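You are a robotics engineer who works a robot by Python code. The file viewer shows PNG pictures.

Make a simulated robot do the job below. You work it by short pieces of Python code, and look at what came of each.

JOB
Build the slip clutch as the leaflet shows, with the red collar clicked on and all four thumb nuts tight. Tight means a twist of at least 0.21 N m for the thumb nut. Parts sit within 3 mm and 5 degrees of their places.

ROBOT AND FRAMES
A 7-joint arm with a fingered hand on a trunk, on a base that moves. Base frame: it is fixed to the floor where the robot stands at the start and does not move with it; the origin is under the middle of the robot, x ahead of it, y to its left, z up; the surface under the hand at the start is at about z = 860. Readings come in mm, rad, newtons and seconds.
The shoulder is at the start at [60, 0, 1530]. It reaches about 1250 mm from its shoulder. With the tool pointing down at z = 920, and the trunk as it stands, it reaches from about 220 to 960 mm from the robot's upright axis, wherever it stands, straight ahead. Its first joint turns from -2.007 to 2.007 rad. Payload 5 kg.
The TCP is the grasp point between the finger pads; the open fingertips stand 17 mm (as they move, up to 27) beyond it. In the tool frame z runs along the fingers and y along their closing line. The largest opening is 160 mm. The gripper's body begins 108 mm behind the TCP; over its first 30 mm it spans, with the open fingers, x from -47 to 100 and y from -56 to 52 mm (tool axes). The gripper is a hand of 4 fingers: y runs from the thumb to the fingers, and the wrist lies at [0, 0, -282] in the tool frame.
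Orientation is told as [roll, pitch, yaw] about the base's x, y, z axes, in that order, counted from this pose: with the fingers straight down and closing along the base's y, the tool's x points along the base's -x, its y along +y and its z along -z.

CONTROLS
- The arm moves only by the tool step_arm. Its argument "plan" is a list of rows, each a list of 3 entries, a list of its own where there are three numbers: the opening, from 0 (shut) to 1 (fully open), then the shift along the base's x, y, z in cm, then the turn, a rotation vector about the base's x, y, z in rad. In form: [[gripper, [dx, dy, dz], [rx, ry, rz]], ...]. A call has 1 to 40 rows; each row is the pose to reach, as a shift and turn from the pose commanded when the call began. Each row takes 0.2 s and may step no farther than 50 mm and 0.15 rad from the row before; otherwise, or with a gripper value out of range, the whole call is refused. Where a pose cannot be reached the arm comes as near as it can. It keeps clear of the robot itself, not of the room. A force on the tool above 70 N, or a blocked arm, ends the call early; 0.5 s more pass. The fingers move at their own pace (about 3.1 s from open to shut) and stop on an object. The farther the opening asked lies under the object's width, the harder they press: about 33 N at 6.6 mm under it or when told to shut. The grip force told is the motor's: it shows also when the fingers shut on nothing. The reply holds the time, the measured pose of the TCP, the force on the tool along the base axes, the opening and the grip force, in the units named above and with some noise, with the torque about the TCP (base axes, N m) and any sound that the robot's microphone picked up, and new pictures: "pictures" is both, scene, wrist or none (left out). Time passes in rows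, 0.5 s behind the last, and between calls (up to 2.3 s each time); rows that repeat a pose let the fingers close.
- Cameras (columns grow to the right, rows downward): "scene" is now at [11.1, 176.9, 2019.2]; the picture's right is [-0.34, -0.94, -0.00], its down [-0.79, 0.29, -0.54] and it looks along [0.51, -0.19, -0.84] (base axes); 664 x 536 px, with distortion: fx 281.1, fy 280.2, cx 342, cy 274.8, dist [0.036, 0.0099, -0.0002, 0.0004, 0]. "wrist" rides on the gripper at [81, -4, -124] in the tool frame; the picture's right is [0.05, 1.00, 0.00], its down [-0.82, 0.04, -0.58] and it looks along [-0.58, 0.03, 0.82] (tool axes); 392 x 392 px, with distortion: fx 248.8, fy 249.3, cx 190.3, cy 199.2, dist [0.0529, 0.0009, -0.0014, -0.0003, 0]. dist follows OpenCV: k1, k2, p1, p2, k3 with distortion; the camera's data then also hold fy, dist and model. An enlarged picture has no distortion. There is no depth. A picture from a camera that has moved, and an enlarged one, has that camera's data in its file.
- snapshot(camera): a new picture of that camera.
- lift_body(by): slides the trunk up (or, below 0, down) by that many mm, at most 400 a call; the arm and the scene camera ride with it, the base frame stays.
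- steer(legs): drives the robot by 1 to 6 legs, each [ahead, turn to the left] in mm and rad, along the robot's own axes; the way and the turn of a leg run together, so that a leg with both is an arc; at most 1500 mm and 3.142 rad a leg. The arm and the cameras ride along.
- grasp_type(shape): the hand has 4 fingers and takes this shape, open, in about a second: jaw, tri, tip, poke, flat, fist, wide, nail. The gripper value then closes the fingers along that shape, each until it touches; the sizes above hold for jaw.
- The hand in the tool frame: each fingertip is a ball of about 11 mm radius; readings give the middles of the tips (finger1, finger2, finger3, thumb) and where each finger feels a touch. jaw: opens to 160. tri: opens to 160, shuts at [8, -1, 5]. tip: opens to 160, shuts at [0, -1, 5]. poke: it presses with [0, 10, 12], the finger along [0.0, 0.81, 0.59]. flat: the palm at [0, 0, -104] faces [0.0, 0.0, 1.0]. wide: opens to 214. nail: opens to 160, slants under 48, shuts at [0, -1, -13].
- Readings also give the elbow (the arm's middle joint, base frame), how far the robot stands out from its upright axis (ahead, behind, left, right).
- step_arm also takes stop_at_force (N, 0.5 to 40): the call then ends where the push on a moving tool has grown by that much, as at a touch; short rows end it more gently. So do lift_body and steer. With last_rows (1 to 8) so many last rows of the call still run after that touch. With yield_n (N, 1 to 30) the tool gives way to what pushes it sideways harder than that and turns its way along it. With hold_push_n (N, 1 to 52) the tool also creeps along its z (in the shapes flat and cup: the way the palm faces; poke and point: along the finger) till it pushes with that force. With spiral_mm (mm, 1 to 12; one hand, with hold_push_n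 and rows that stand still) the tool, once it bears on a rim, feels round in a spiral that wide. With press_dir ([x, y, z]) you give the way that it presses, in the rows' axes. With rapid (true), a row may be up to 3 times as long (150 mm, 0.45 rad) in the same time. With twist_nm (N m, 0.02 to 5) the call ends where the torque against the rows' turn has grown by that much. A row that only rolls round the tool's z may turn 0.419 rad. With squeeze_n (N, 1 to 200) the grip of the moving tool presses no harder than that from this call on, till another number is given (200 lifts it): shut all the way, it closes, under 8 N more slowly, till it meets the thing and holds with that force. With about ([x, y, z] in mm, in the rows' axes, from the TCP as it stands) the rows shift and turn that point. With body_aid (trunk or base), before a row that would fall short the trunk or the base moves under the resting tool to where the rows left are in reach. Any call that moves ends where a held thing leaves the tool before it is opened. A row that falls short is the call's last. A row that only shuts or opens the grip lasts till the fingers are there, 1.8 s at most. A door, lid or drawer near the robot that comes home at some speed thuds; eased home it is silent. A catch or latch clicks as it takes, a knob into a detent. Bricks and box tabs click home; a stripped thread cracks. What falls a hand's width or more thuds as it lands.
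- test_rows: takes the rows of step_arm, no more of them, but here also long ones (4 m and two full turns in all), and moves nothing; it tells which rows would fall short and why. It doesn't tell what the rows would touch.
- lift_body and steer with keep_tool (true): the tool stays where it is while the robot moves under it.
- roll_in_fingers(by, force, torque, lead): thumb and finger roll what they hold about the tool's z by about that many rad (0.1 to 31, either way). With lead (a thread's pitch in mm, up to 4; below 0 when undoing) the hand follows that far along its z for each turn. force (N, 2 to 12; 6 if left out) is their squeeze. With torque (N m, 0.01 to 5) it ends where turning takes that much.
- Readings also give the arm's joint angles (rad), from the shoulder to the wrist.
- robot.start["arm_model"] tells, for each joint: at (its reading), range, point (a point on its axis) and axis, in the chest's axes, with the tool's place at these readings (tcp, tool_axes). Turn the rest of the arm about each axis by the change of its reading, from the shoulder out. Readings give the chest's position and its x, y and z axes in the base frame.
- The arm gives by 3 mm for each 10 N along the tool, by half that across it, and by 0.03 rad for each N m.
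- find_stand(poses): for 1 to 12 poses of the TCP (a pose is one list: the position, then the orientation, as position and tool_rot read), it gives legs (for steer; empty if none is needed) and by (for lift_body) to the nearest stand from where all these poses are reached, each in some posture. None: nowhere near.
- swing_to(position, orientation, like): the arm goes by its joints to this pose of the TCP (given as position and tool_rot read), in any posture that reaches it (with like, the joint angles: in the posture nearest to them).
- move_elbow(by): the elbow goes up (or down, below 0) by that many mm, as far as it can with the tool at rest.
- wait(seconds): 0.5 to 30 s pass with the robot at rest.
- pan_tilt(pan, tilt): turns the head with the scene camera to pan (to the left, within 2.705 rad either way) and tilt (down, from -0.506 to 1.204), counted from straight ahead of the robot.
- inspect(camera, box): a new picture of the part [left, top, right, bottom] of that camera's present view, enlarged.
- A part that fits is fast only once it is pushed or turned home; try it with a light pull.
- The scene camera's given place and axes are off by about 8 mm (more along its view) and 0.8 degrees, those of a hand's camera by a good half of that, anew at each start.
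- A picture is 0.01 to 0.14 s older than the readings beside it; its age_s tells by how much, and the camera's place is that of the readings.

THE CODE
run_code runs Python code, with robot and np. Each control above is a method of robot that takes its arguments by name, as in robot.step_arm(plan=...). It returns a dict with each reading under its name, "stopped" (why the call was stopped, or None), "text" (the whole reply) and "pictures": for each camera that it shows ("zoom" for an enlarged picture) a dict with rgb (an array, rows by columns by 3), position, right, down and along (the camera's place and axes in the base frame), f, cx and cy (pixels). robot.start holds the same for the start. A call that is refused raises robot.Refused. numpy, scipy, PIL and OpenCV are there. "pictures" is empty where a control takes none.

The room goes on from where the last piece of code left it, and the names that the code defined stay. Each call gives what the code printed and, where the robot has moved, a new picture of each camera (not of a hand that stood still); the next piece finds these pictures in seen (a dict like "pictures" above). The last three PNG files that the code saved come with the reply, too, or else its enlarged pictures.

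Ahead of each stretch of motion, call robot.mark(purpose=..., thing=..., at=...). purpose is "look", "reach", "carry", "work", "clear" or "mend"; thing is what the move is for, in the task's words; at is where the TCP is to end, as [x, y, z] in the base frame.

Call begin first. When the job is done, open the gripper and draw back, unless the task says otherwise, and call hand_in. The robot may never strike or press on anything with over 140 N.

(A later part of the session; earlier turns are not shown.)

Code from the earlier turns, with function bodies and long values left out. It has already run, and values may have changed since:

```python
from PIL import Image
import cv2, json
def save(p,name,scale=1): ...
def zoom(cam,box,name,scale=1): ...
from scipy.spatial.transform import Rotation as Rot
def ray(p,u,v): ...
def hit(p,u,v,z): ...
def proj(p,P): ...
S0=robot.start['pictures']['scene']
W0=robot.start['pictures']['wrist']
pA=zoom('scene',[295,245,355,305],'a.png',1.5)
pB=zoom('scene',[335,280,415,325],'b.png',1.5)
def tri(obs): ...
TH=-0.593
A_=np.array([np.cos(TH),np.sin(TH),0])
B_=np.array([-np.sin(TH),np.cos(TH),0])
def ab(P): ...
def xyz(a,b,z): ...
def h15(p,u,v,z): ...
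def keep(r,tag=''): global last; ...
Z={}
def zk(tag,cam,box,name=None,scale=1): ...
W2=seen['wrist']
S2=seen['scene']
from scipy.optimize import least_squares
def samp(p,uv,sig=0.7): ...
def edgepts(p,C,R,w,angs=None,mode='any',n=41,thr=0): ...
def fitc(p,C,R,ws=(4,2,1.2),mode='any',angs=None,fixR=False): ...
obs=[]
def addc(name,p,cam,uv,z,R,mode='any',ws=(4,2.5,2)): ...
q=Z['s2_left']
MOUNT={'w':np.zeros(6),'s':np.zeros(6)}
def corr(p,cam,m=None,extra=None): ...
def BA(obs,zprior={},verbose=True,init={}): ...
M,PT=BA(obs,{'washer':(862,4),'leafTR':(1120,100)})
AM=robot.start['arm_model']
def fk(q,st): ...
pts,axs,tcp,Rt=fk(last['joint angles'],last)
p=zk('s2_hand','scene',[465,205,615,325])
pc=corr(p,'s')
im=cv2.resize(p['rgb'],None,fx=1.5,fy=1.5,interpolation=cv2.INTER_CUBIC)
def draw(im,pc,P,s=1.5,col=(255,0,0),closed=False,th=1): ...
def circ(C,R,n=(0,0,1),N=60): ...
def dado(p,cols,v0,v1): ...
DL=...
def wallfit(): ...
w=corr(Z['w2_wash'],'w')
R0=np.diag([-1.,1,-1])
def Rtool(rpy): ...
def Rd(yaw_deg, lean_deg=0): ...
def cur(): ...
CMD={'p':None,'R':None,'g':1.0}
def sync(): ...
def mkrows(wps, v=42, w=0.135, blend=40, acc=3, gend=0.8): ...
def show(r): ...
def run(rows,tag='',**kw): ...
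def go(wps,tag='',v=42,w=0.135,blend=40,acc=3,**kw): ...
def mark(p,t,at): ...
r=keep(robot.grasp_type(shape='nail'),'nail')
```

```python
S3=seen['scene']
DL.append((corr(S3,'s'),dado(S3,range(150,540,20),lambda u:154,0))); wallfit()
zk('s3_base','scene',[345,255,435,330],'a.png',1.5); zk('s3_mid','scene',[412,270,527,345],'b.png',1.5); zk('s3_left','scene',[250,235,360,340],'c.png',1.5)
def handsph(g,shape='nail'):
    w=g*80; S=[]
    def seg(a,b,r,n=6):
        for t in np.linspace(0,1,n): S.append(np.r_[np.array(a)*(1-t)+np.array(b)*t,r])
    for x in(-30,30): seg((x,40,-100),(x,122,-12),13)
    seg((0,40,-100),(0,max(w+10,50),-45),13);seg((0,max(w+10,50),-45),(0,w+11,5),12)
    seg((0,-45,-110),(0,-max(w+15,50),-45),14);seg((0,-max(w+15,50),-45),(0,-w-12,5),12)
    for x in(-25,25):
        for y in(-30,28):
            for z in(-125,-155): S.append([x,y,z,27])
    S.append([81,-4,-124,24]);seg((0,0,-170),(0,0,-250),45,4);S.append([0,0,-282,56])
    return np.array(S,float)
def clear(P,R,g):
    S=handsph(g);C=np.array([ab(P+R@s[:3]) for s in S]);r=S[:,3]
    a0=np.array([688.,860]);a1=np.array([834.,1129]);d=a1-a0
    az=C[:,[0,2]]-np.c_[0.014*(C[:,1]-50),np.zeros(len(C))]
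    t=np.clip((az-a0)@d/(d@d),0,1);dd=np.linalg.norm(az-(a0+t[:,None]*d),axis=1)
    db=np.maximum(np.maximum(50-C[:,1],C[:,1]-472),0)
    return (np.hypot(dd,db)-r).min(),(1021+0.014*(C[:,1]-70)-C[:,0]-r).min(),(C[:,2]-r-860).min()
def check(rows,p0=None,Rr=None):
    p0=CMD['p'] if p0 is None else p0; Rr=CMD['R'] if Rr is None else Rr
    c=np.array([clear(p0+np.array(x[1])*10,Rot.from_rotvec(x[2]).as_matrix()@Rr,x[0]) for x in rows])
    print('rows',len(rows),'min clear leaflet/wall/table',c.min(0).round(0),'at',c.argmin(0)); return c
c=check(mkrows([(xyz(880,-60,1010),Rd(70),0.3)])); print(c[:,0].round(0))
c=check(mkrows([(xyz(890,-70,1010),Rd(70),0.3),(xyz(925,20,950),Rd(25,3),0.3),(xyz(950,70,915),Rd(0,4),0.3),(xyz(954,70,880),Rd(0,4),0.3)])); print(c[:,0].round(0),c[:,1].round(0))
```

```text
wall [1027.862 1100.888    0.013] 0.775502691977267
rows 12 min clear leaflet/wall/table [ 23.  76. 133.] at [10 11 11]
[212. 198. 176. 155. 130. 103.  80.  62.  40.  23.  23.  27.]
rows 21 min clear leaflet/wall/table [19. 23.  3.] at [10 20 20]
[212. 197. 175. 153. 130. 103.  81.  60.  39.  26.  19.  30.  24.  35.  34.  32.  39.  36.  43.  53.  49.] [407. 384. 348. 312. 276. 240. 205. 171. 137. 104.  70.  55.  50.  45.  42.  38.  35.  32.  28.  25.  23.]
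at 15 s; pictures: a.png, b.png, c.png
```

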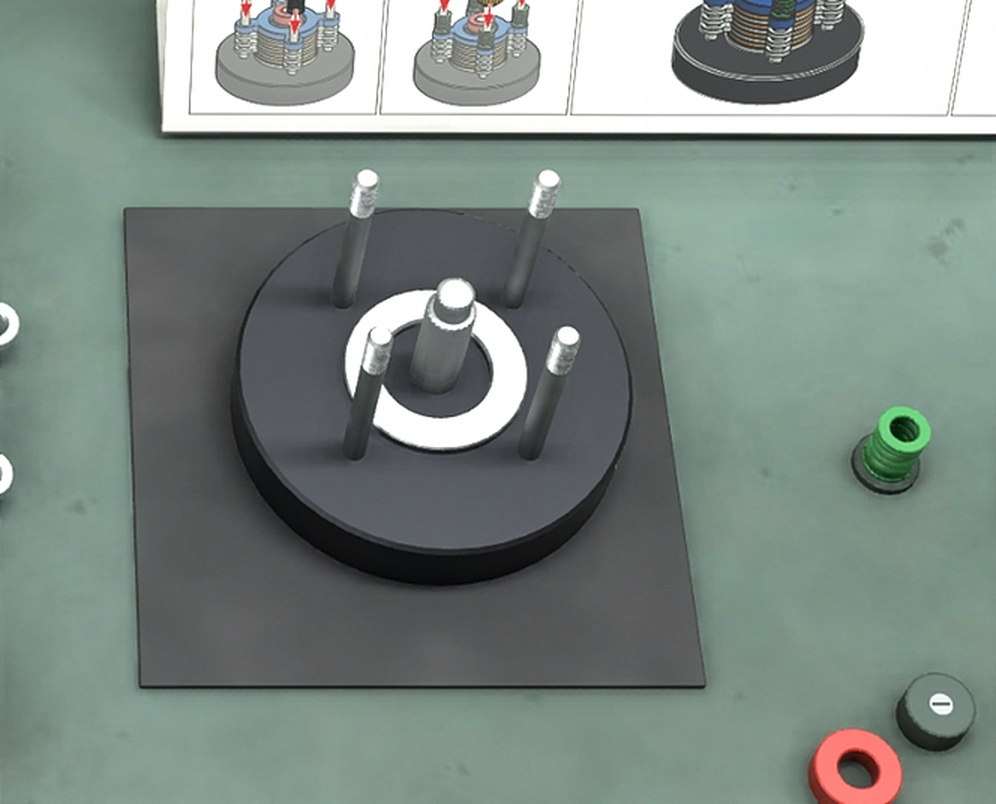

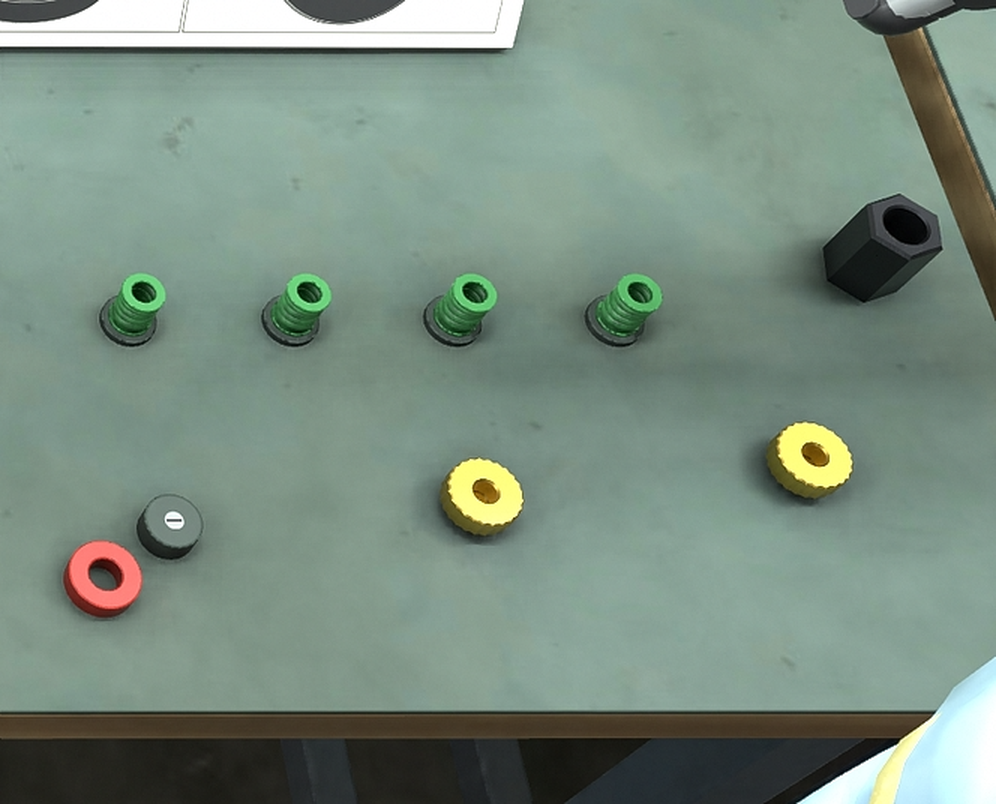

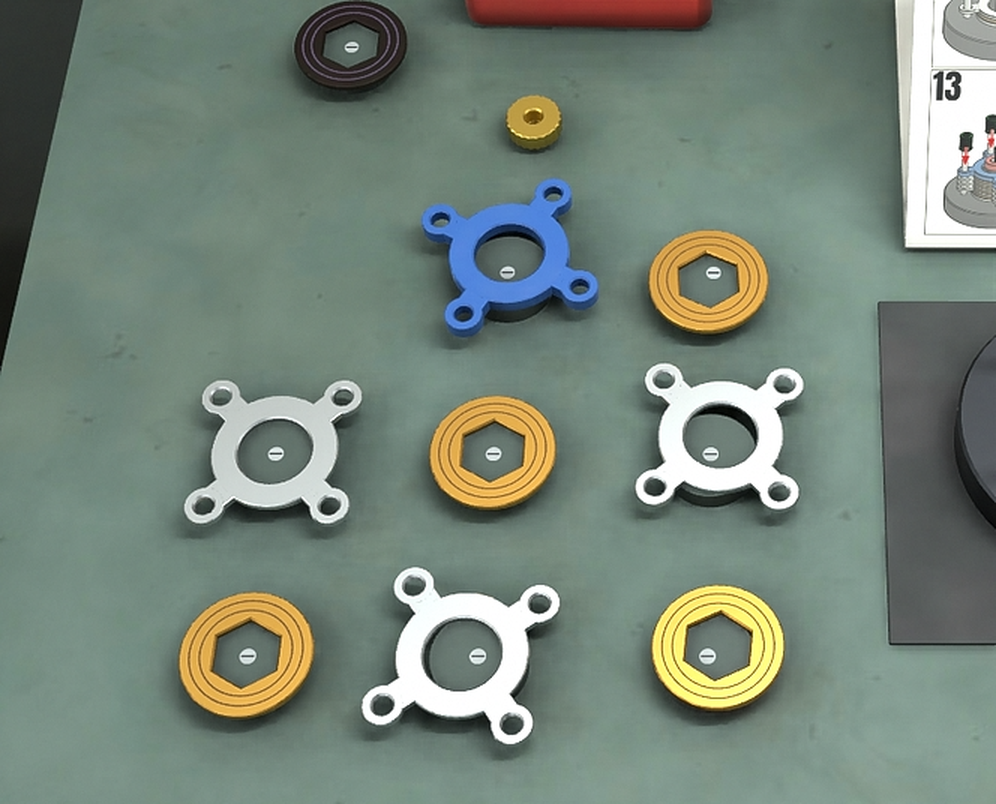

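```python
wps=[(xyz(760,-85,1060),Rd(45),0.8),(xyz(895,-70,1005),Rd(72),0.65)]
check(mkrows(wps))
mark('reach','white washer',wps[-1][0])
r=go(wps,'w_way')
```

```text
rows 12 min clear leaflet/wall/table [ 35.  46. 128.] at [ 9 11 11]
t 17.9 stop: None | ab [ 897.1  -69.5 1006.6] yaw 72.1 zaxis [-0.004  0.002 -1.   ] F [-0.3  1.2 -0.7] T [ 0.02 -0.02 -0.02] w 105.1 gf 0.9 q [ 0.79  1.09  0.64  1.09 -0.62  1.14 -3.02] elbow [ 477.   34. 1449.]
    fingertips: [[30.0, 123.6, -13.2], [-0.2, 60.6, 6.0], [-29.8, 122.4, -13.0], [-0.1, -65.7, 4.3]]
    joints allow a turn about the tool's z of: [6.283, 0.0]
at 18 s; pictures: scene, wrist
```

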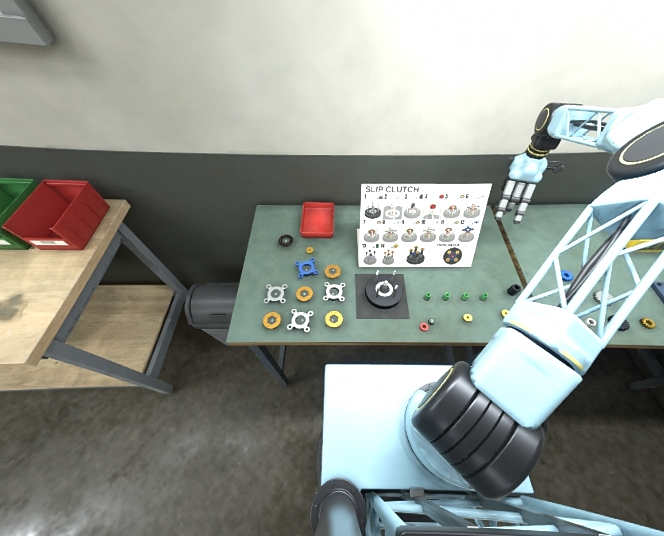

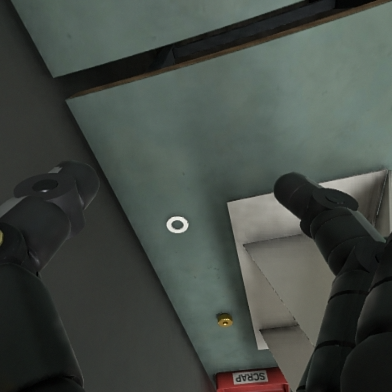

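```python
W3=seen['wrist']
zk('w3_wash','wrist',[145,192,210,257],'a.png',2); zk('w3_back','wrist',[190,180,392,382],'b.png',2.5); zk('w3_nut','wrist',[192,290,257,355],'c.png',2)
```

```text
at 18 s; pictures: a.png, b.png, c.png
```

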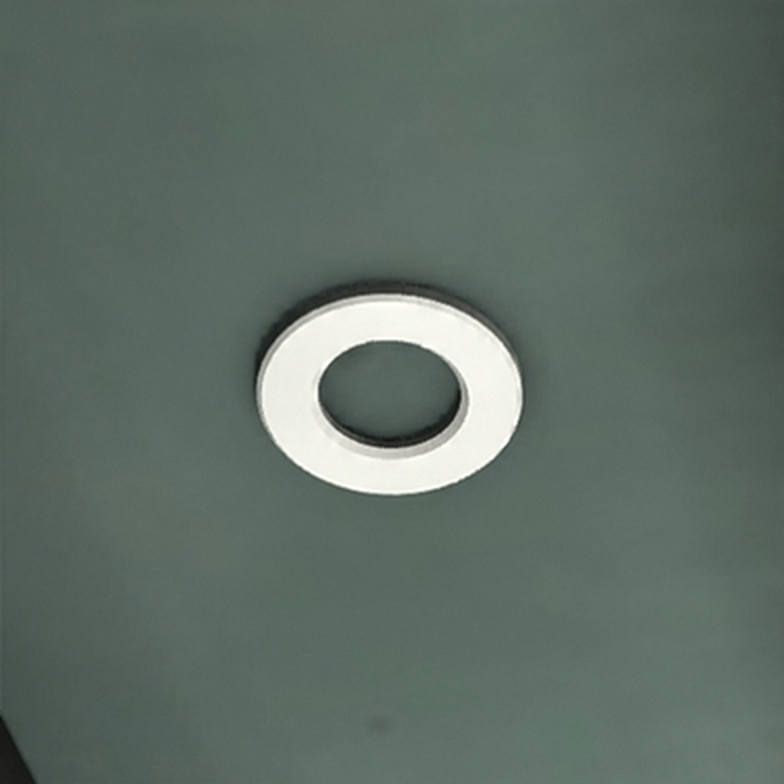

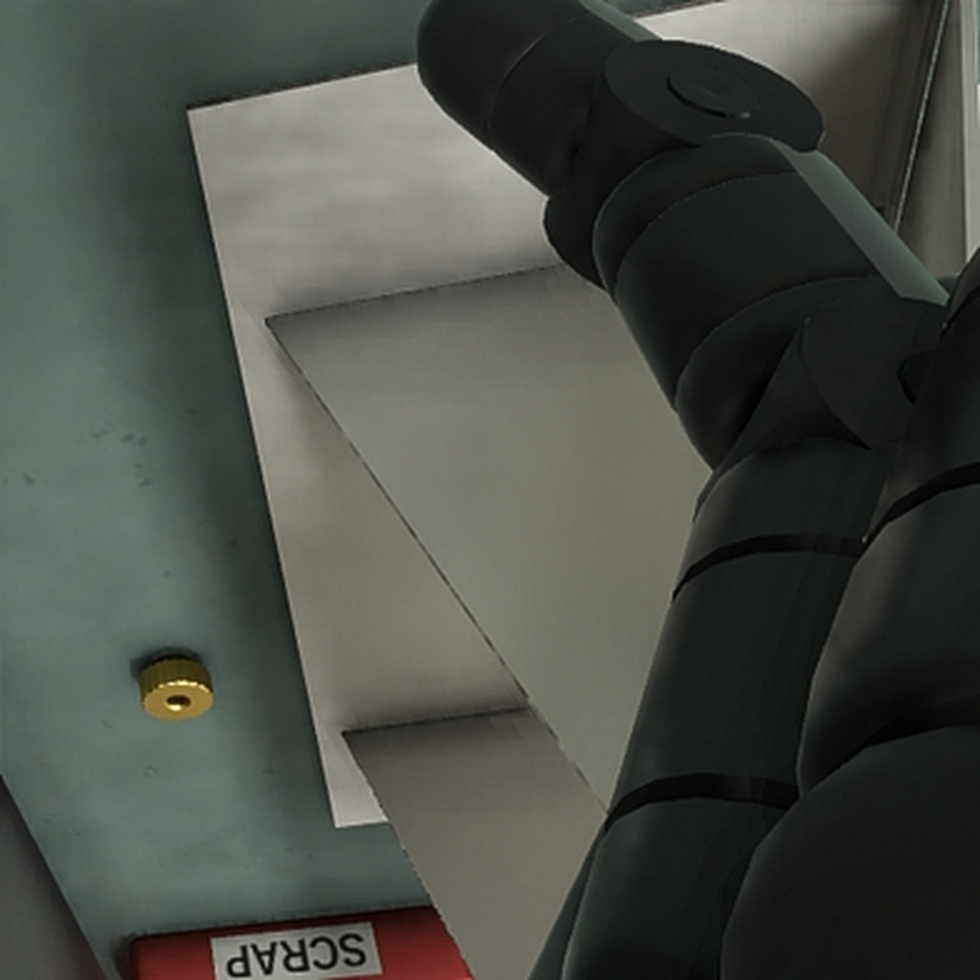

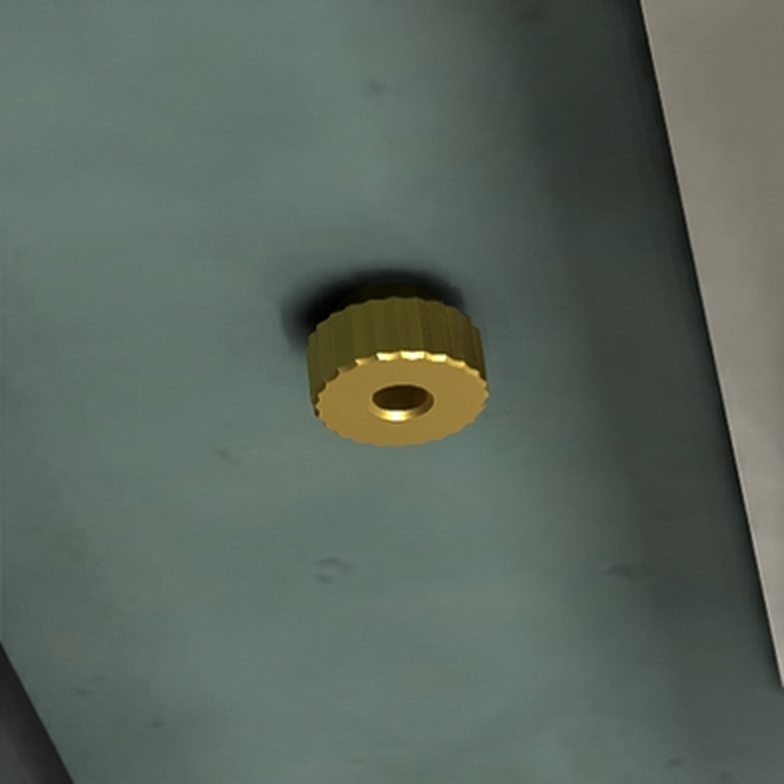

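```python
def addc2(name,p,cam,C,R,mode='any',ws=(2.5,1.5,1.0),angs=None,add=True):
    pc=corr(p,cam); f=fitc(pc,C,R,ws,mode,angs)
    print(name,cam,ab(f['C']).round(2),'R %.2f mad %.2f n %d'%(f['R'],f['mad'],f['n']))
    if add: obs.append((name,cam,p,f['uv']))
    return f
f=addc2('washer',Z['w3_wash'],'w',hit(corr(Z['w3_wash'],'w'),195,197,863),15.7,'fall')
f2=addc2('x',Z['w3_wash'],'w',f['C'],8.7,'rise',add=False)
f=addc2('nut4',Z['w3_nut'],'w',hit(corr(Z['w3_nut'],'w'),200,201,875),13.5,'fall')
for n in('sp1','sp2','sp3','sp4'): addc2(n,Z['s3_mid'],'s',PT[n],8.2,'fall')
for n in('nut1','nut2'): addc2(n,Z['s3_mid'],'s',PT[n],13.5,'fall')
addc2('scW',Z['s3_mid'],'s',PT['scW'],3.6,'fall',(1.5,1.2))
q=Z['s3_left']
for n,uv in dict(scB=(507,272),scD4=(713,272),scP1=(275,453),scD3=(493,453),scP3=(711,453),scD1=(247,656),scP2=(477,656),scD2=(707,656),scK=(351,47)).items():
    addc2(n,q,'s',hit(corr(q,'s'),*(np.array(uv)/1.5),871.5),3.5,'fall',(1.5,1.2))
for i,u in enumerate([(367,178),(548,178),(567,335),(380,335)]): obs.append(('st%d'%i,'s',Z['s3_base'],np.array(u)/1.5))
obs.append(('shaft','s',Z['s3_base'],np.array((455,294))/1.5))
ZP={'washer':(863,2.5),'leafTR':(1120,100),'nut4':(875,2)}
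M,PT=BA(obs,ZP); MOUNT.update(M)
w=corr(Z['w3_back'],'w')
for n,uv in dict(footR=(188,110),footL=(334,827),rib1=(265,319),rib2=(343,733)).items(): print(n,ab(hit(w,uv[0]/2.5,uv[1]/2.5,863)))
def hitb(p,u,v,b):
    o,d=ray(p,u,v); return o+d*(b-o@B_)/(d@B_)
b1=ab(hit(w,265/2.5,319/2.5,863))[1]
print('rib edge',ab(hitb(w,608/2.5,818/2.5,b1)),ab(hitb(w,450/2.5,588/2.5,b1)))
print('tray',ab(hit(w,135/2.5,938/2.5,860)),ab(hit(w,437/2.5,906/2.5,860)))
```

```text
washer w [952.45  71.57 863.  ] R 15.56 mad 0.04 n 72
x w [952.38  71.3  863.  ] R 8.41 mad 0.04 n 72
nut4 w [931.6  322.05 875.  ] R 14.02 mad 0.18 n 64
sp1 s [558.76 238.09 885.22] R 8.31 mad 0.12 n 72
sp2 s [557.87 172.97 885.42] R 8.28 mad 0.13 n 72
sp3 s [556.88 107.89 885.61] R 8.34 mad 0.12 n 72
sp4 s [556.1   42.67 885.64] R 8.34 mad 0.12 n 72
nut1 s [491.12 -11.17 874.28] R 13.45 mad 0.20 n 72
nut2 s [477.55 119.32 874.03] R 13.43 mad 0.14 n 71
scW s [468.26 239.33 871.81] R 3.62 mad 0.05 n 72
scB s [674.78 668.38 871.5 ] R 3.56 mad 0.09 n 72
scD4 s [673.54 567.99 871.5 ] R 3.56 mad 0.14 n 72
scP1 s [575.69 769.98 871.5 ] R 3.56 mad 0.08 n 72
scD3 s [574.42 669.6  871.5 ] R 3.59 mad 0.06 n 72
scP3 s [573.14 569.23 871.5 ] R 3.60 mad 0.08 n 72
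scD1 s [475.22 771.18 871.5 ] R 3.61 mad 0.08 n 72
scP2 s [473.93 670.87 871.5 ] R 3.62 mad 0.05 n 72
scD2 s [472.67 570.56 871.5 ] R 3.62 mad 0.06 n 72
scK s [816.72 756.97 871.5 ] R 3.58 mad 0.14 n 72
wrist [ 0.948 -2.186  1.863] [-4.011 -1.486  0.095] sd [1.284 1.84  1.984] [2.87  3.068 1.941]
scene [ 2.987 -1.329 -4.752] [-9.23   5.53  -3.837] sd [2.4   3.202 2.302] [2.704 1.945 1.444]
leafTR [ 833.6   50.4 1127.8] [1.9 1.2 2.3]
nut1 [490.9 -10.3 874. ] [0.9 0.8 2.6]
nut2 [477.5 119.8 873.8] [0.9 0.8 2.6]
nut4 [931.1 319.3 875. ] [3.9 4.4 2. ]
scB [675.8 667.8 869.6] [1.7 1.2 3.8]
scD1 [475.9 770.4 870.9] [1.  1.  2.7]
scD2 [473.4 569.9 870.3] [1.9 1.3 5.4]
scD3 [574.8 668.9 870.9] [1.1 1.  2.9]
scD4 [673.6 567.4 870.9] [1.6 1.1 3.3]
scK [816.3 755.9 871.3] [2.9 1.5 4.7]
scP1 [576.1 769.1 871. ] [1.2 1.1 2.8]
scP2 [474.5 670.1 870.9] [1.  0.9 2.7]
scP3 [573.1 568.6 871.4] [1.4 1.  3.2]
scW [468.3 239.4 871.6] [0.9 0.9 2.8]
shaft [580.4 389.7 937. ] [1.2 1.  2.9]
sp1 [558.6 238.2 885. ] [1.  0.8 2.6]
sp2 [557.8 173.2 885.1] [1.  0.8 2.6]
sp3 [556.8 108.2 885.1] [0.9 0.8 2.6]
sp4 [556.   43.1 885. ] [1.  0.8 2.6]
st0 [608.9 417.5 960.2] [1.2 1.  2.9]
st1 [608.2 360.9 960.1] [1.2 1.  2.8]
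st2 [552.  361.6 959.6] [1.1 1.  2.8]
st3 [552.4 418.4 960.3] [1.2 1.  2.8]
washer [951.5  69.3 864. ] [1.  1.2 2.1]
res 0.3321301764324215 [('washer', 'w', np.float64(1.0)), ('st3', 's', np.float64(0.7)), ('leafTR', 'w', np.float64(0.7)), ('st2', 's', np.float64(0.7)), ('leafTR', 'w', np.float64(0.7))]
footR [877.083  49.56  863.   ]
footL [884.128 468.378 863.   ]
rib1 [868.379 133.115 863.   ]
rib2 [871.329 385.178 863.   ]
rib edge [ 825.365  133.115 1010.894] [840.879 133.115 957.484]
tray [997.523 571.572 860.   ] [843.556 574.275 860.   ]
at 18 s; pictures: none, as the robot has not moved
```

```python
p=zk('s4_hand','scene',[470,95,630,230]); pc=corr(p,'s')
im=cv2.resize(p['rgb'],None,fx=1.5,fy=1.5,interpolation=cv2.INTER_CUBIC)
P,R=cur()
for x in(-50,0,50,100): draw(im,pc,[P+R@np.array([x,0,z]) for z in(0,-330)],col=(255,0,0))
for z in(0,-100,-200,-282): draw(im,pc,[P+R@np.array([x,0,z]) for x in(-60,110)],col=(255,255,0))
for t in last['fingertips']: draw(im,pc,circ(P+R@np.array(t),11,pc['along']),col=(0,255,0))
Image.fromarray(im).save('a.png')
```

```text
at 18 s; pictures: a.png
```

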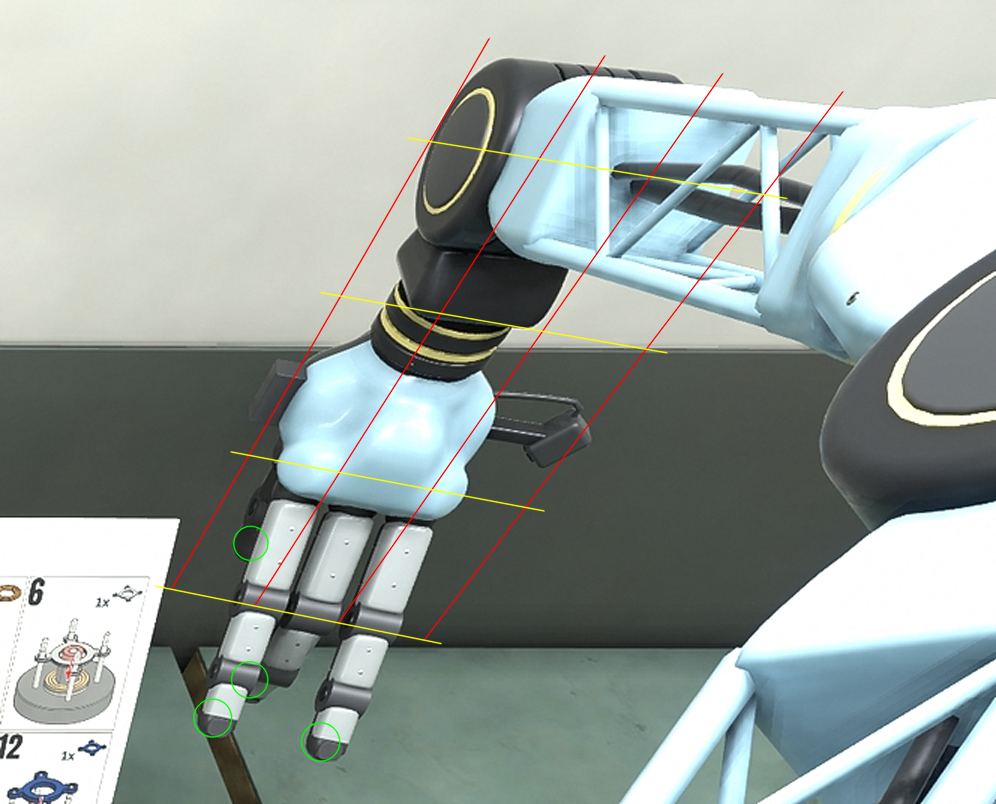

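```python
_hs=handsph
def handsph(g,shape='nail'): return np.vstack([_hs(g),[[-45,-10,-130,16],[-45,-10,-155,16]]])
_cl=clear
def clear(P,R,g):
    c=list(_cl(P,R,g));S=handsph(g);C=np.array([ab(P+R@s[:3]) for s in S]);r=S[:,3]
    for b0,a0 in((133,869),(385,872)):
        out=((C[:,0]-a0)*0.96+(C[:,2]-863)*0.279).clip(0); out=np.where(C[:,2]>1075,np.maximum(out,C[:,2]-1075),out)
        d=np.hypot(out,C[:,1]-b0)-r; d=np.where(C[:,0]<688+(C[:,2]-860)*0.543,999,d); c[0]=min(c[0],d.min())
    c[1]+=5
    return c
wps=[(xyz(935,-25,975),Rd(35,1),0.42),(xyz(950,68,935),Rd(0,2),0.27),(xyz(951.5,70,905),Rd(0,2),0.26)]
c=check(mkrows(wps,v=30));print(c[:,0].round(0),c[:,1].round(0))
if c[:,:2].min()>10:
    mark('reach','white washer',wps[-1][0]); r=go(wps,'w_pre',v=30)
```

```text
rows 12 min clear leaflet/wall/table [23. 18. 28.] at [ 7 11 11]
[37. 32. 41. 40. 45. 50. 28. 23. 38. 38. 48. 53.] [50. 50. 47. 40. 33. 29. 26. 24. 22. 20. 18. 18.]
t 20.8 stop: None | ab [950.8  71.2 904.9] yaw 0.2 zaxis [ 0.036  0.002 -0.999] F [-0.3  1.6  0.8] T [-0.01 -0.03 -0.03] w 37.9 gf 0.0 q [ 0.51  1.12  0.38  1.16 -0.42  0.9  -1.67] elbow [ 552.  127. 1432.]
    fingertips: [[29.8, 121.8, -12.3], [0.0, 26.0, -12.4], [-29.2, 122.1, -12.2], [-0.5, -31.7, -14.3]]
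    joints allow a turn about the tool's z of: [5.411, -1.571]
at 21 s; pictures: scene, wrist
```

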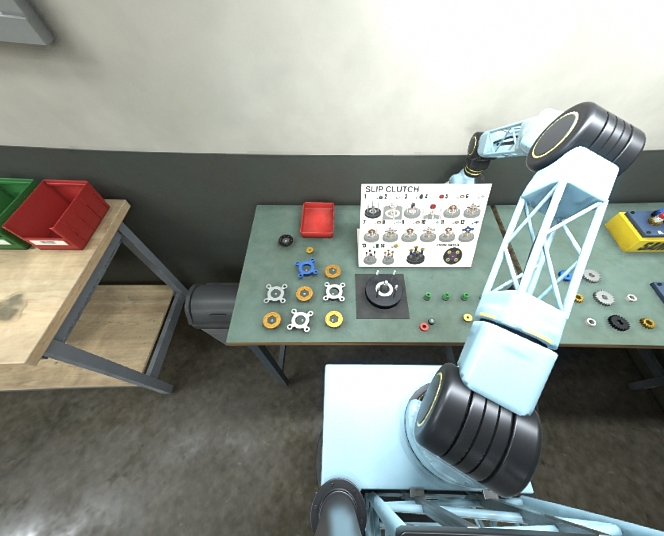

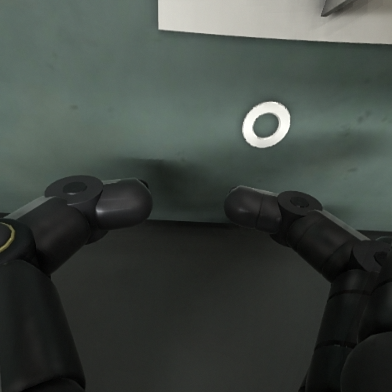

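```python
W4=seen['wrist']; print(W4['age_s'])
p=zk('w4_wash','wrist',[226,85,306,165],'a.png',2); pc=corr(p,'w')
f=addc2('washerB',p,'w',hit(pc,196,196,863.5),15.5,'fall',add=False)
w=corr(W4,'w'); print('foot',ab(hit(w,158,30,863)),'rib',ab(hit(w,321,16,863)))
zk('w4_tips','wrist',[80,130,300,260],'b.png',2.5)
r=robot.snapshot(camera='wrist'); save(r['pictures']['wrist'],'c.png',2)
print(last['text'])
```

```text
0.033
washerB w [923.91 120.46 863.5 ] R 15.09 mad 0.42 n 65
foot [877.346  51.289 863.   ] rib [867.933 134.731 863.   ]
time_s: 20.8
position: [828.3, -472.3, 904.9]
tool_rot: [0.002, -0.036, -0.59]
wrist_force: [0.7, 1.5, 0.8]
wrist_torque: [-0.02, -0.02, -0.03]
grip_width: 37.9
gripper_force: 0.0
shape: nail
fingertips: [[29.8, 121.8, -12.3], [0.0, 26.0, -12.4], [-29.2, 122.1, -12.2], [-0.5, -31.7, -14.3]]
joint angles: [0.513, 1.121, 0.377, 1.162, -0.421, 0.897, -1.674]
elbow: [528.9, -203.6, 1431.7]
joints allow a turn about the tool's z of: [5.411, -1.571]
trunk travel left (down, up): [-605.0, 385.0]
robot x, y, heading: [267.1, 245.7, -0.61]
stands out: [922.0, 310.0, 350.0, 358.0]
chest position: [262.5, 244.0, 1248.5]
chest axes: [[0.8197, -0.5728, -0.0001], [0.5728, 0.8197, 0.0002], [0.0, -0.0002, 1.0]]
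head pan, tilt: [0.0, 0.997]
at 21 s; pictures: a.png, b.png, c.png
```

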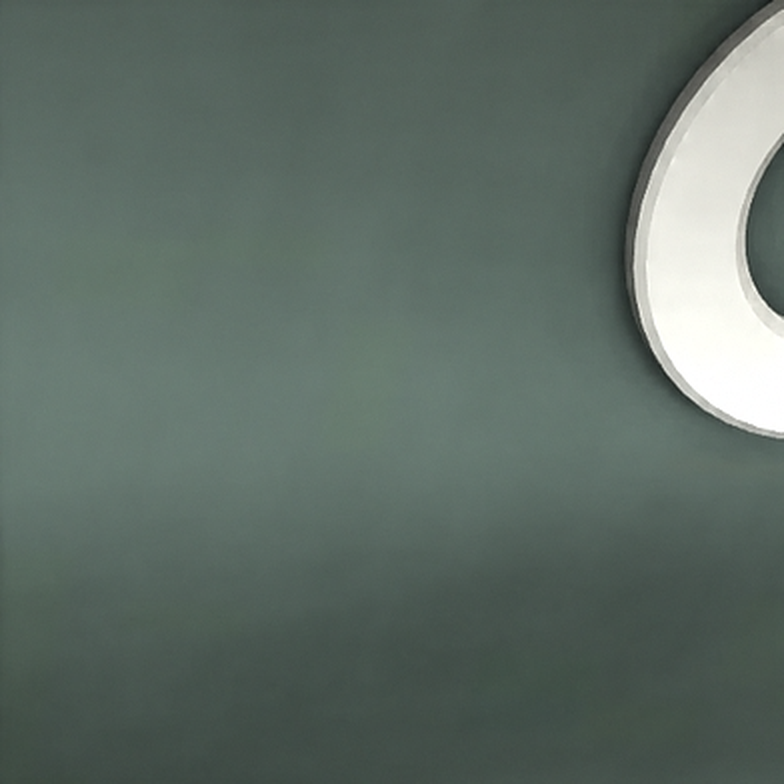

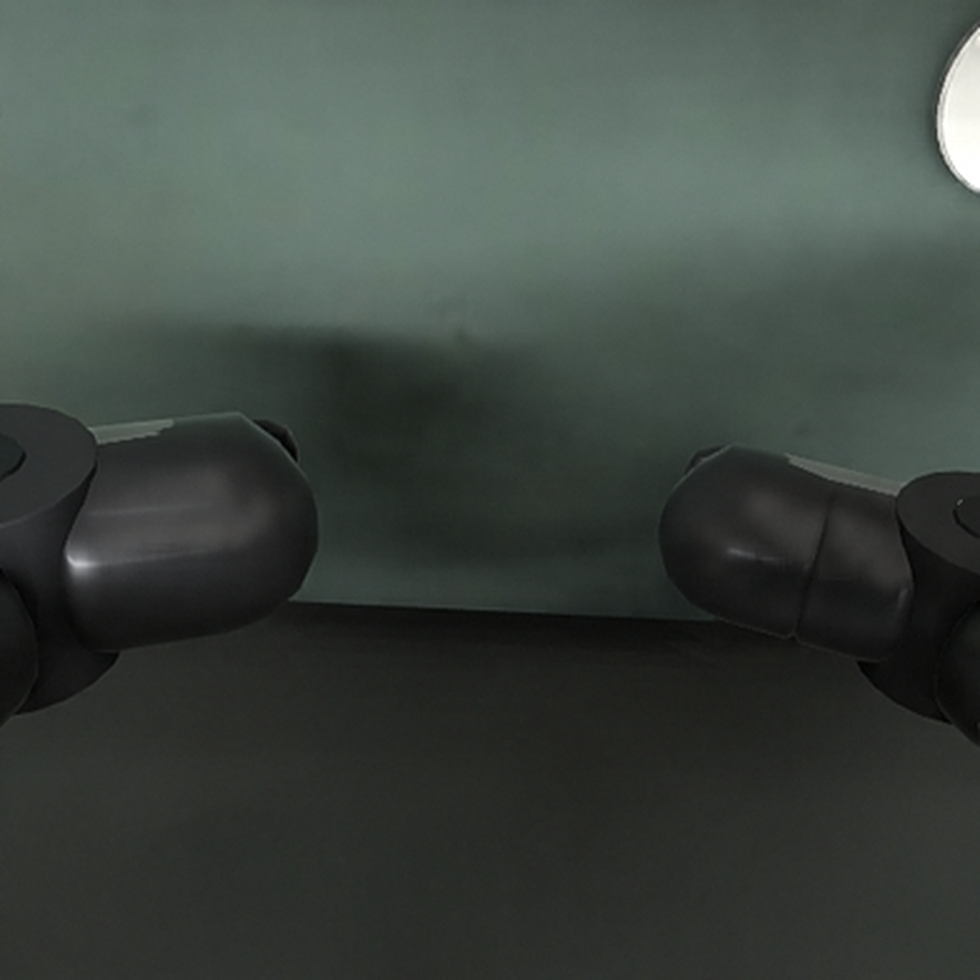

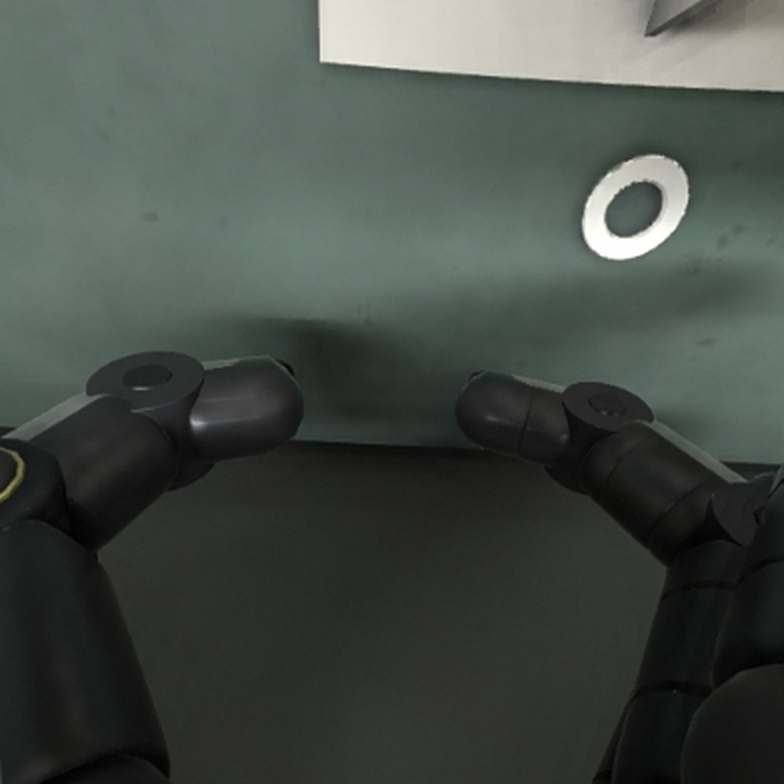

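```python
for k in range(2):
    p=zk('w4_wash','wrist',[278,63,358,143],'a.png',2); pc=corr(p,'w')
    f=addc2('washerB',p,'w',hit(pc,196,196,863.5),15.5,'fall',add=False)
WB=f['C']; print(ab(WB))
for lean in(0,-3,-5,-8):
  for yaw in(0,-10,-20,10):
    print(lean,yaw,np.round(clear(np.r_[WB[:2],862],Rd(yaw,lean),0.26),0))
```

```text
washerB w [910.06 148.74 863.5 ] R 15.43 mad 0.03 n 72
washerB w [910.06 148.74 863.5 ] R 15.43 mad 0.03 n 72
[910.061 148.736 863.5  ]
0 0 [-12.  56. -15.]
0 -10 [  2.  55. -15.]
0 -20 [ 15.  36. -15.]
0 10 [-22.  55. -15.]
-3 0 [-12.  46. -15.]
-3 -10 [  1.  46. -15.]
-3 -20 [ 14.  35. -15.]
-3 10 [-19.  47. -15.]
-5 0 [-10.  36. -15.]
-5 -10 [  2.  37. -15.]
-5 -20 [ 14.  35. -15.]
-5 10 [-14.  37. -15.]
-8 0 [ -4.  22. -15.]
-8 -10 [  4.  22. -15.]
-8 -20 [ 14.  24. -15.]
-8 10 [ -6.  22. -15.]
at 21 s; pictures: a.png
```

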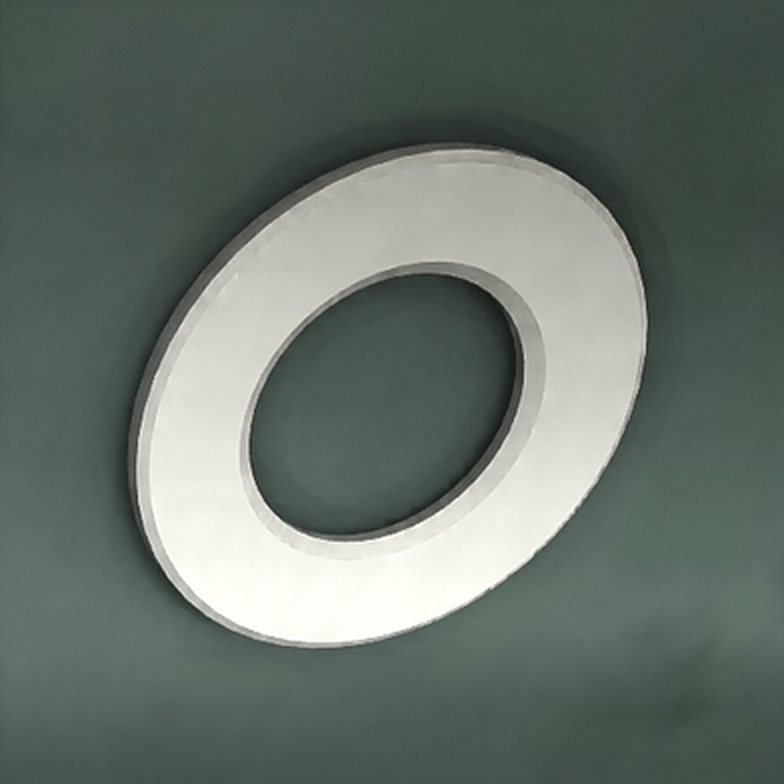

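```python
def armbox(im,pc,st,hs=((35,40,40),(90,40,40),(250,45,45))):
    pts,axs,tcp,Rt=fk(st['joint angles'],st)
    w=pts[5]; u=-axs[4]; e1=axs[5]; e2=np.cross(u,e1)
    for s,h1,h2 in hs: draw(im,pc,[w+u*s+i*h1*e1+j*h2*e2 for i,j in((1,1),(1,-1),(-1,-1),(-1,1))],closed=True)
    for s in(-42,42): draw(im,pc,circ(w+s*e1,38,e1),col=(0,255,0))
p=Z['s4_hand'];pc=corr(p,'s');im=cv2.resize(p['rgb'],None,fx=1.5,fy=1.5,interpolation=cv2.INTER_CUBIC);armbox(im,pc,p['state']);Image.fromarray(im).save('a.png')
p=zk('s5_hand','scene',[435,100,565,205]);pc=corr(p,'s');im=cv2.resize(p['rgb'],None,fx=1.5,fy=1.5,interpolation=cv2.INTER_CUBIC);armbox(im,pc,last)
draw(im,pc,[xyz(833.6,50.4,1127.8),xyz(839.5,470,1127.8)],col=(0,0,255));Image.fromarray(im).save('b.png')
```

```text
at 21 s; pictures: a.png, b.png
```

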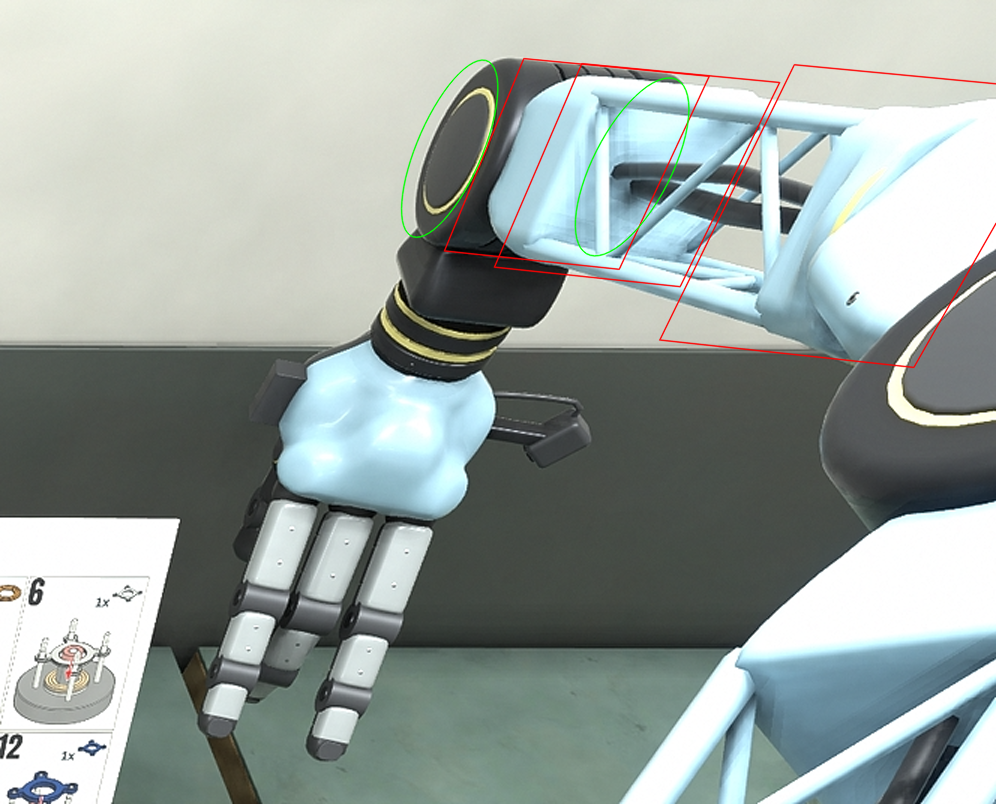

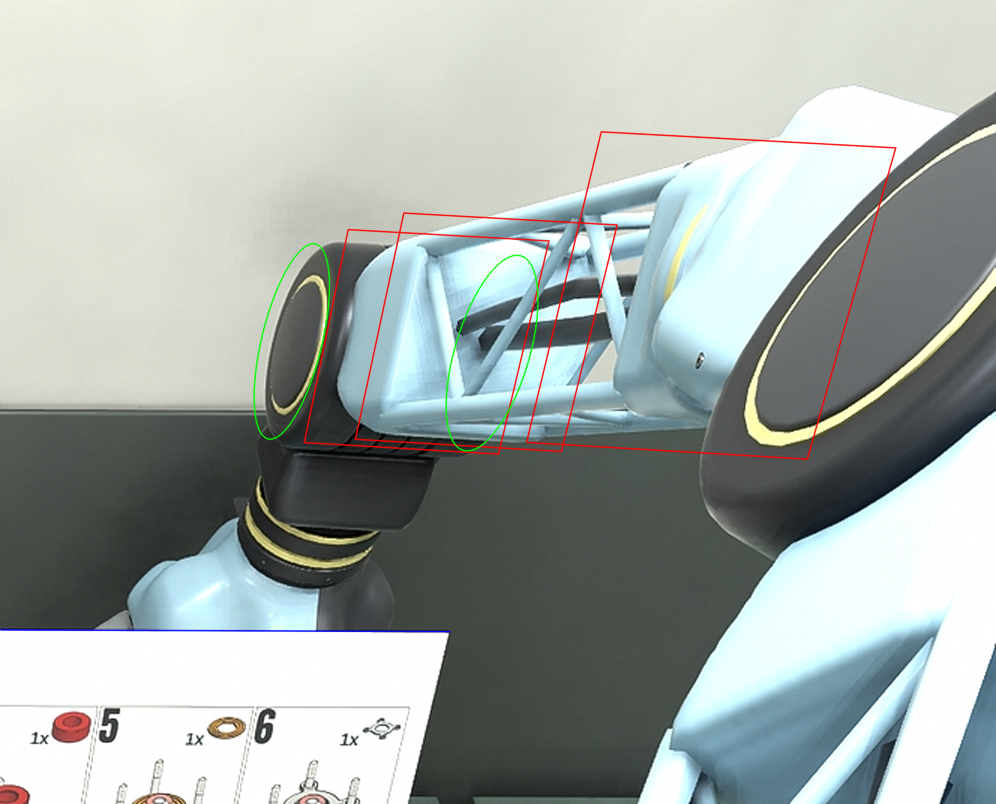

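```python
def ik(P,R,q0,st):
    q=np.array(q0,float)
    for it in range(60):
        pts,axs,tcp,Rt=fk(q,st); e=np.r_[(P-tcp)/400,Rot.from_matrix(R@Rt.T).as_rotvec()]
        if np.linalg.norm(e)<1e-4: break
        J=np.array([np.r_[np.cross(a,tcp-p)/400,a] for p,a in zip(pts,axs)]).T
        dq=J.T@np.linalg.solve(J@J.T+1e-4*np.eye(6),e); q+=dq*min(1,0.15/np.abs(dq).max())
    return q
def armclear(q,st):
    pts,axs,tcp,Rt=fk(q,st); w=pts[5]; u=-axs[4]; e1=axs[5]; e2=np.cross(u,e1)
    E=np.array([xyz(833.6+0.014*(b-50),b,1128) for b in np.arange(50,471,5)])-w
    c=np.stack([E@u,E@e1,E@e2],1)
    d=np.linalg.norm(np.stack([np.maximum(np.maximum(25-c[:,0],c[:,0]-400),0),(np.abs(c[:,1])-42).clip(0),(np.abs(c[:,2])-40).clip(0)],1),axis=1).min()
    dd=np.linalg.norm(np.stack([(np.hypot(c[:,0],c[:,2])-40).clip(0),(np.abs(c[:,1])-43).clip(0)],1),axis=1).min()
    return d,dd,np.degrees(np.arcsin(u[2]))
for lean in(0,-3,-5):
  for yaw in(-22,-28):
    P=np.r_[WB[:2],861];R=Rd(yaw,lean);q=ik(P,R,last['joint angles'],last)
    print(lean,yaw,np.round(clear(P,R,0.26),0),np.round(armclear(q,last),0),q.round(2))
```

```text
0 -22 [ 14.  32. -16.] [24. 36. 47.] [ 0.4   1.07  0.26  1.36 -0.34  0.75 -1.22]
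0 -28 [ 12.  22. -16.] [24. 35. 47.] [ 0.38  1.07  0.24  1.36 -0.31  0.75 -1.13]
-3 -22 [ 16.  31. -16.] [31. 48. 45.] [ 0.4   1.1   0.28  1.3  -0.33  0.84 -1.24]
-3 -28 [ 14.  21. -16.] [30. 47. 45.] [ 0.39  1.09  0.26  1.31 -0.3   0.83 -1.15]
-5 -22 [ 16.  31. -16.] [35. 57. 44.] [ 0.4   1.12  0.28  1.27 -0.32  0.89 -1.25]
-5 -28 [ 14.  21. -16.] [34. 55. 44.] [ 0.4   1.11  0.27  1.27 -0.29  0.88 -1.17]
at 21 s; pictures: none, as the robot has not moved
```

```python
def totool(P,st=None):
    st=st or last; return Rtool(st['tool_rot']).T@(np.array(P)-np.array(st['position']))
def hittool(p,u,v,axis,val,cam='w'):
    st=p['state'];pc=corr(p,cam);o,d=ray(pc,u,v);R=Rtool(st['tool_rot']);o=R.T@(o-np.array(st['position']));d=R.T@d
    return o+d*(val-o[axis])/d[axis]
p=Z['w4_tips']
for n,uv in dict(thumbtip=(318,520),fingtip=(660,522),thumbnail=(296,440),fingnail=(690,465)).items(): print(n,hittool(p,uv[0]/2.5,uv[1]/2.5,0,0))
Rg=Rd(-22,0); G=np.r_[WB[:2],880]+Rg@np.array([0,2,0])
wps=[(xyz(945,112,900),Rd(-14,1),0.265),(G,Rg,0.265)]
c=check(mkrows(wps,v=22,w=0.1));print(c[:,0].round(0))
if c[:,:2].min()>8:
    mark('reach','white washer',G); r=go(wps,'w_pre2',v=22,w=0.1); print(armclear(last['joint angles'],last))
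```

```text
thumbtip [  0.    -20.405 -11.37 ]
fingtip [ 0.    22.231 -8.66 ]
thumbnail [  0.    -25.684   6.731]
fingnail [ 0.    28.     4.912]
rows 7 min clear leaflet/wall/table [ 7. 18.  3.] at [3 3 6]
[48. 35. 18.  7.  8. 15. 20.]
at 21 s; pictures: none, as the robot has not moved
```

```python
G=np.r_[WB[:2],880]
wps=[(xyz(952,128,903),Rd(-15,1),0.26),(G,Rg,0.26)]
c=check(mkrows(wps,v=22,w=0.1,blend=25));print(c[:,0].round(0),c[:,1].round(0))
if c[:,:2].min()>10:
    mark('reach','white washer',G); r=go(wps,'w_pre2',v=22,w=0.1,blend=25); print(armclear(last['joint angles'],last))
```

```text
rows 7 min clear leaflet/wall/table [14. 11.  3.] at [4 3 6]
[48. 34. 21. 16. 14. 16. 19.] [18. 18. 12. 11. 20. 28. 32.]
t 23.0 stop: None | ab [908.9 149.1 879.9] yaw -22.1 zaxis [ 0.005 -0.001 -1.   ] F [0.6 0.  0.2] T [-0.02 -0.02 -0.03] w 39.6 gf 0.0 q [ 0.4   1.04  0.27  1.38 -0.34  0.76 -1.22] elbow [ 558.  176. 1463.]
    fingertips: [[30.0, 123.1, -12.5], [-0.4, 31.2, -11.5], [-30.2, 123.9, -13.5], [0.0, -33.9, -13.8]]
    joints allow a turn about the tool's z of: [5.061, -2.094]
(np.float64(35.495034260001844), np.float64(39.87405993659466), np.float64(45.914159774801725))
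at 23 s; pictures: scene, wrist
```

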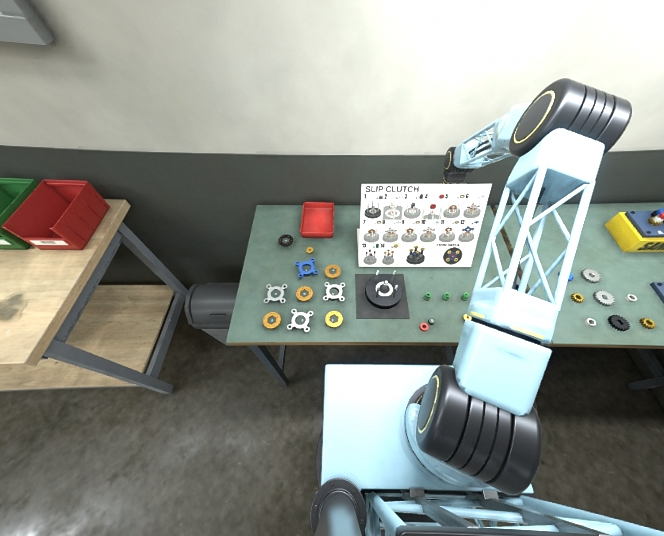

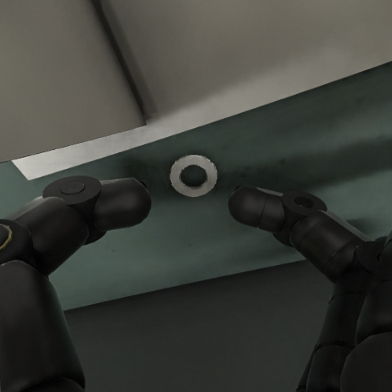

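```python
p=zk('w5_wash','wrist',[130,120,260,250]); pc=corr(p,'w')
f=addc2('washerB',p,'w',WB,15.5,'fall')
obs.append(('washerB','w',Z['w4_wash'],proj(corr(Z['w4_wash'],'w'),WB)[0]))
print(totool(f['C']))
P,R=cur(); im=cv2.resize(p['rgb'],None,fx=2.5,fy=2.5,interpolation=cv2.INTER_CUBIC); im=(255*(im/255.)**0.6).astype(np.uint8)
for t in last['fingertips']: draw(im,pc,circ(P+R@np.array(t),11,pc['along']),2.5,col=(0,255,0))
draw(im,pc,circ(f['C'],f['R']),2.5)
Image.fromarray(im).save('a.png')
```

```text
washerB w [909.57 150.97 863.5 ] R 15.42 mad 0.04 n 72
[ 0.191  1.923 16.401]
at 23 s; pictures: a.png
```

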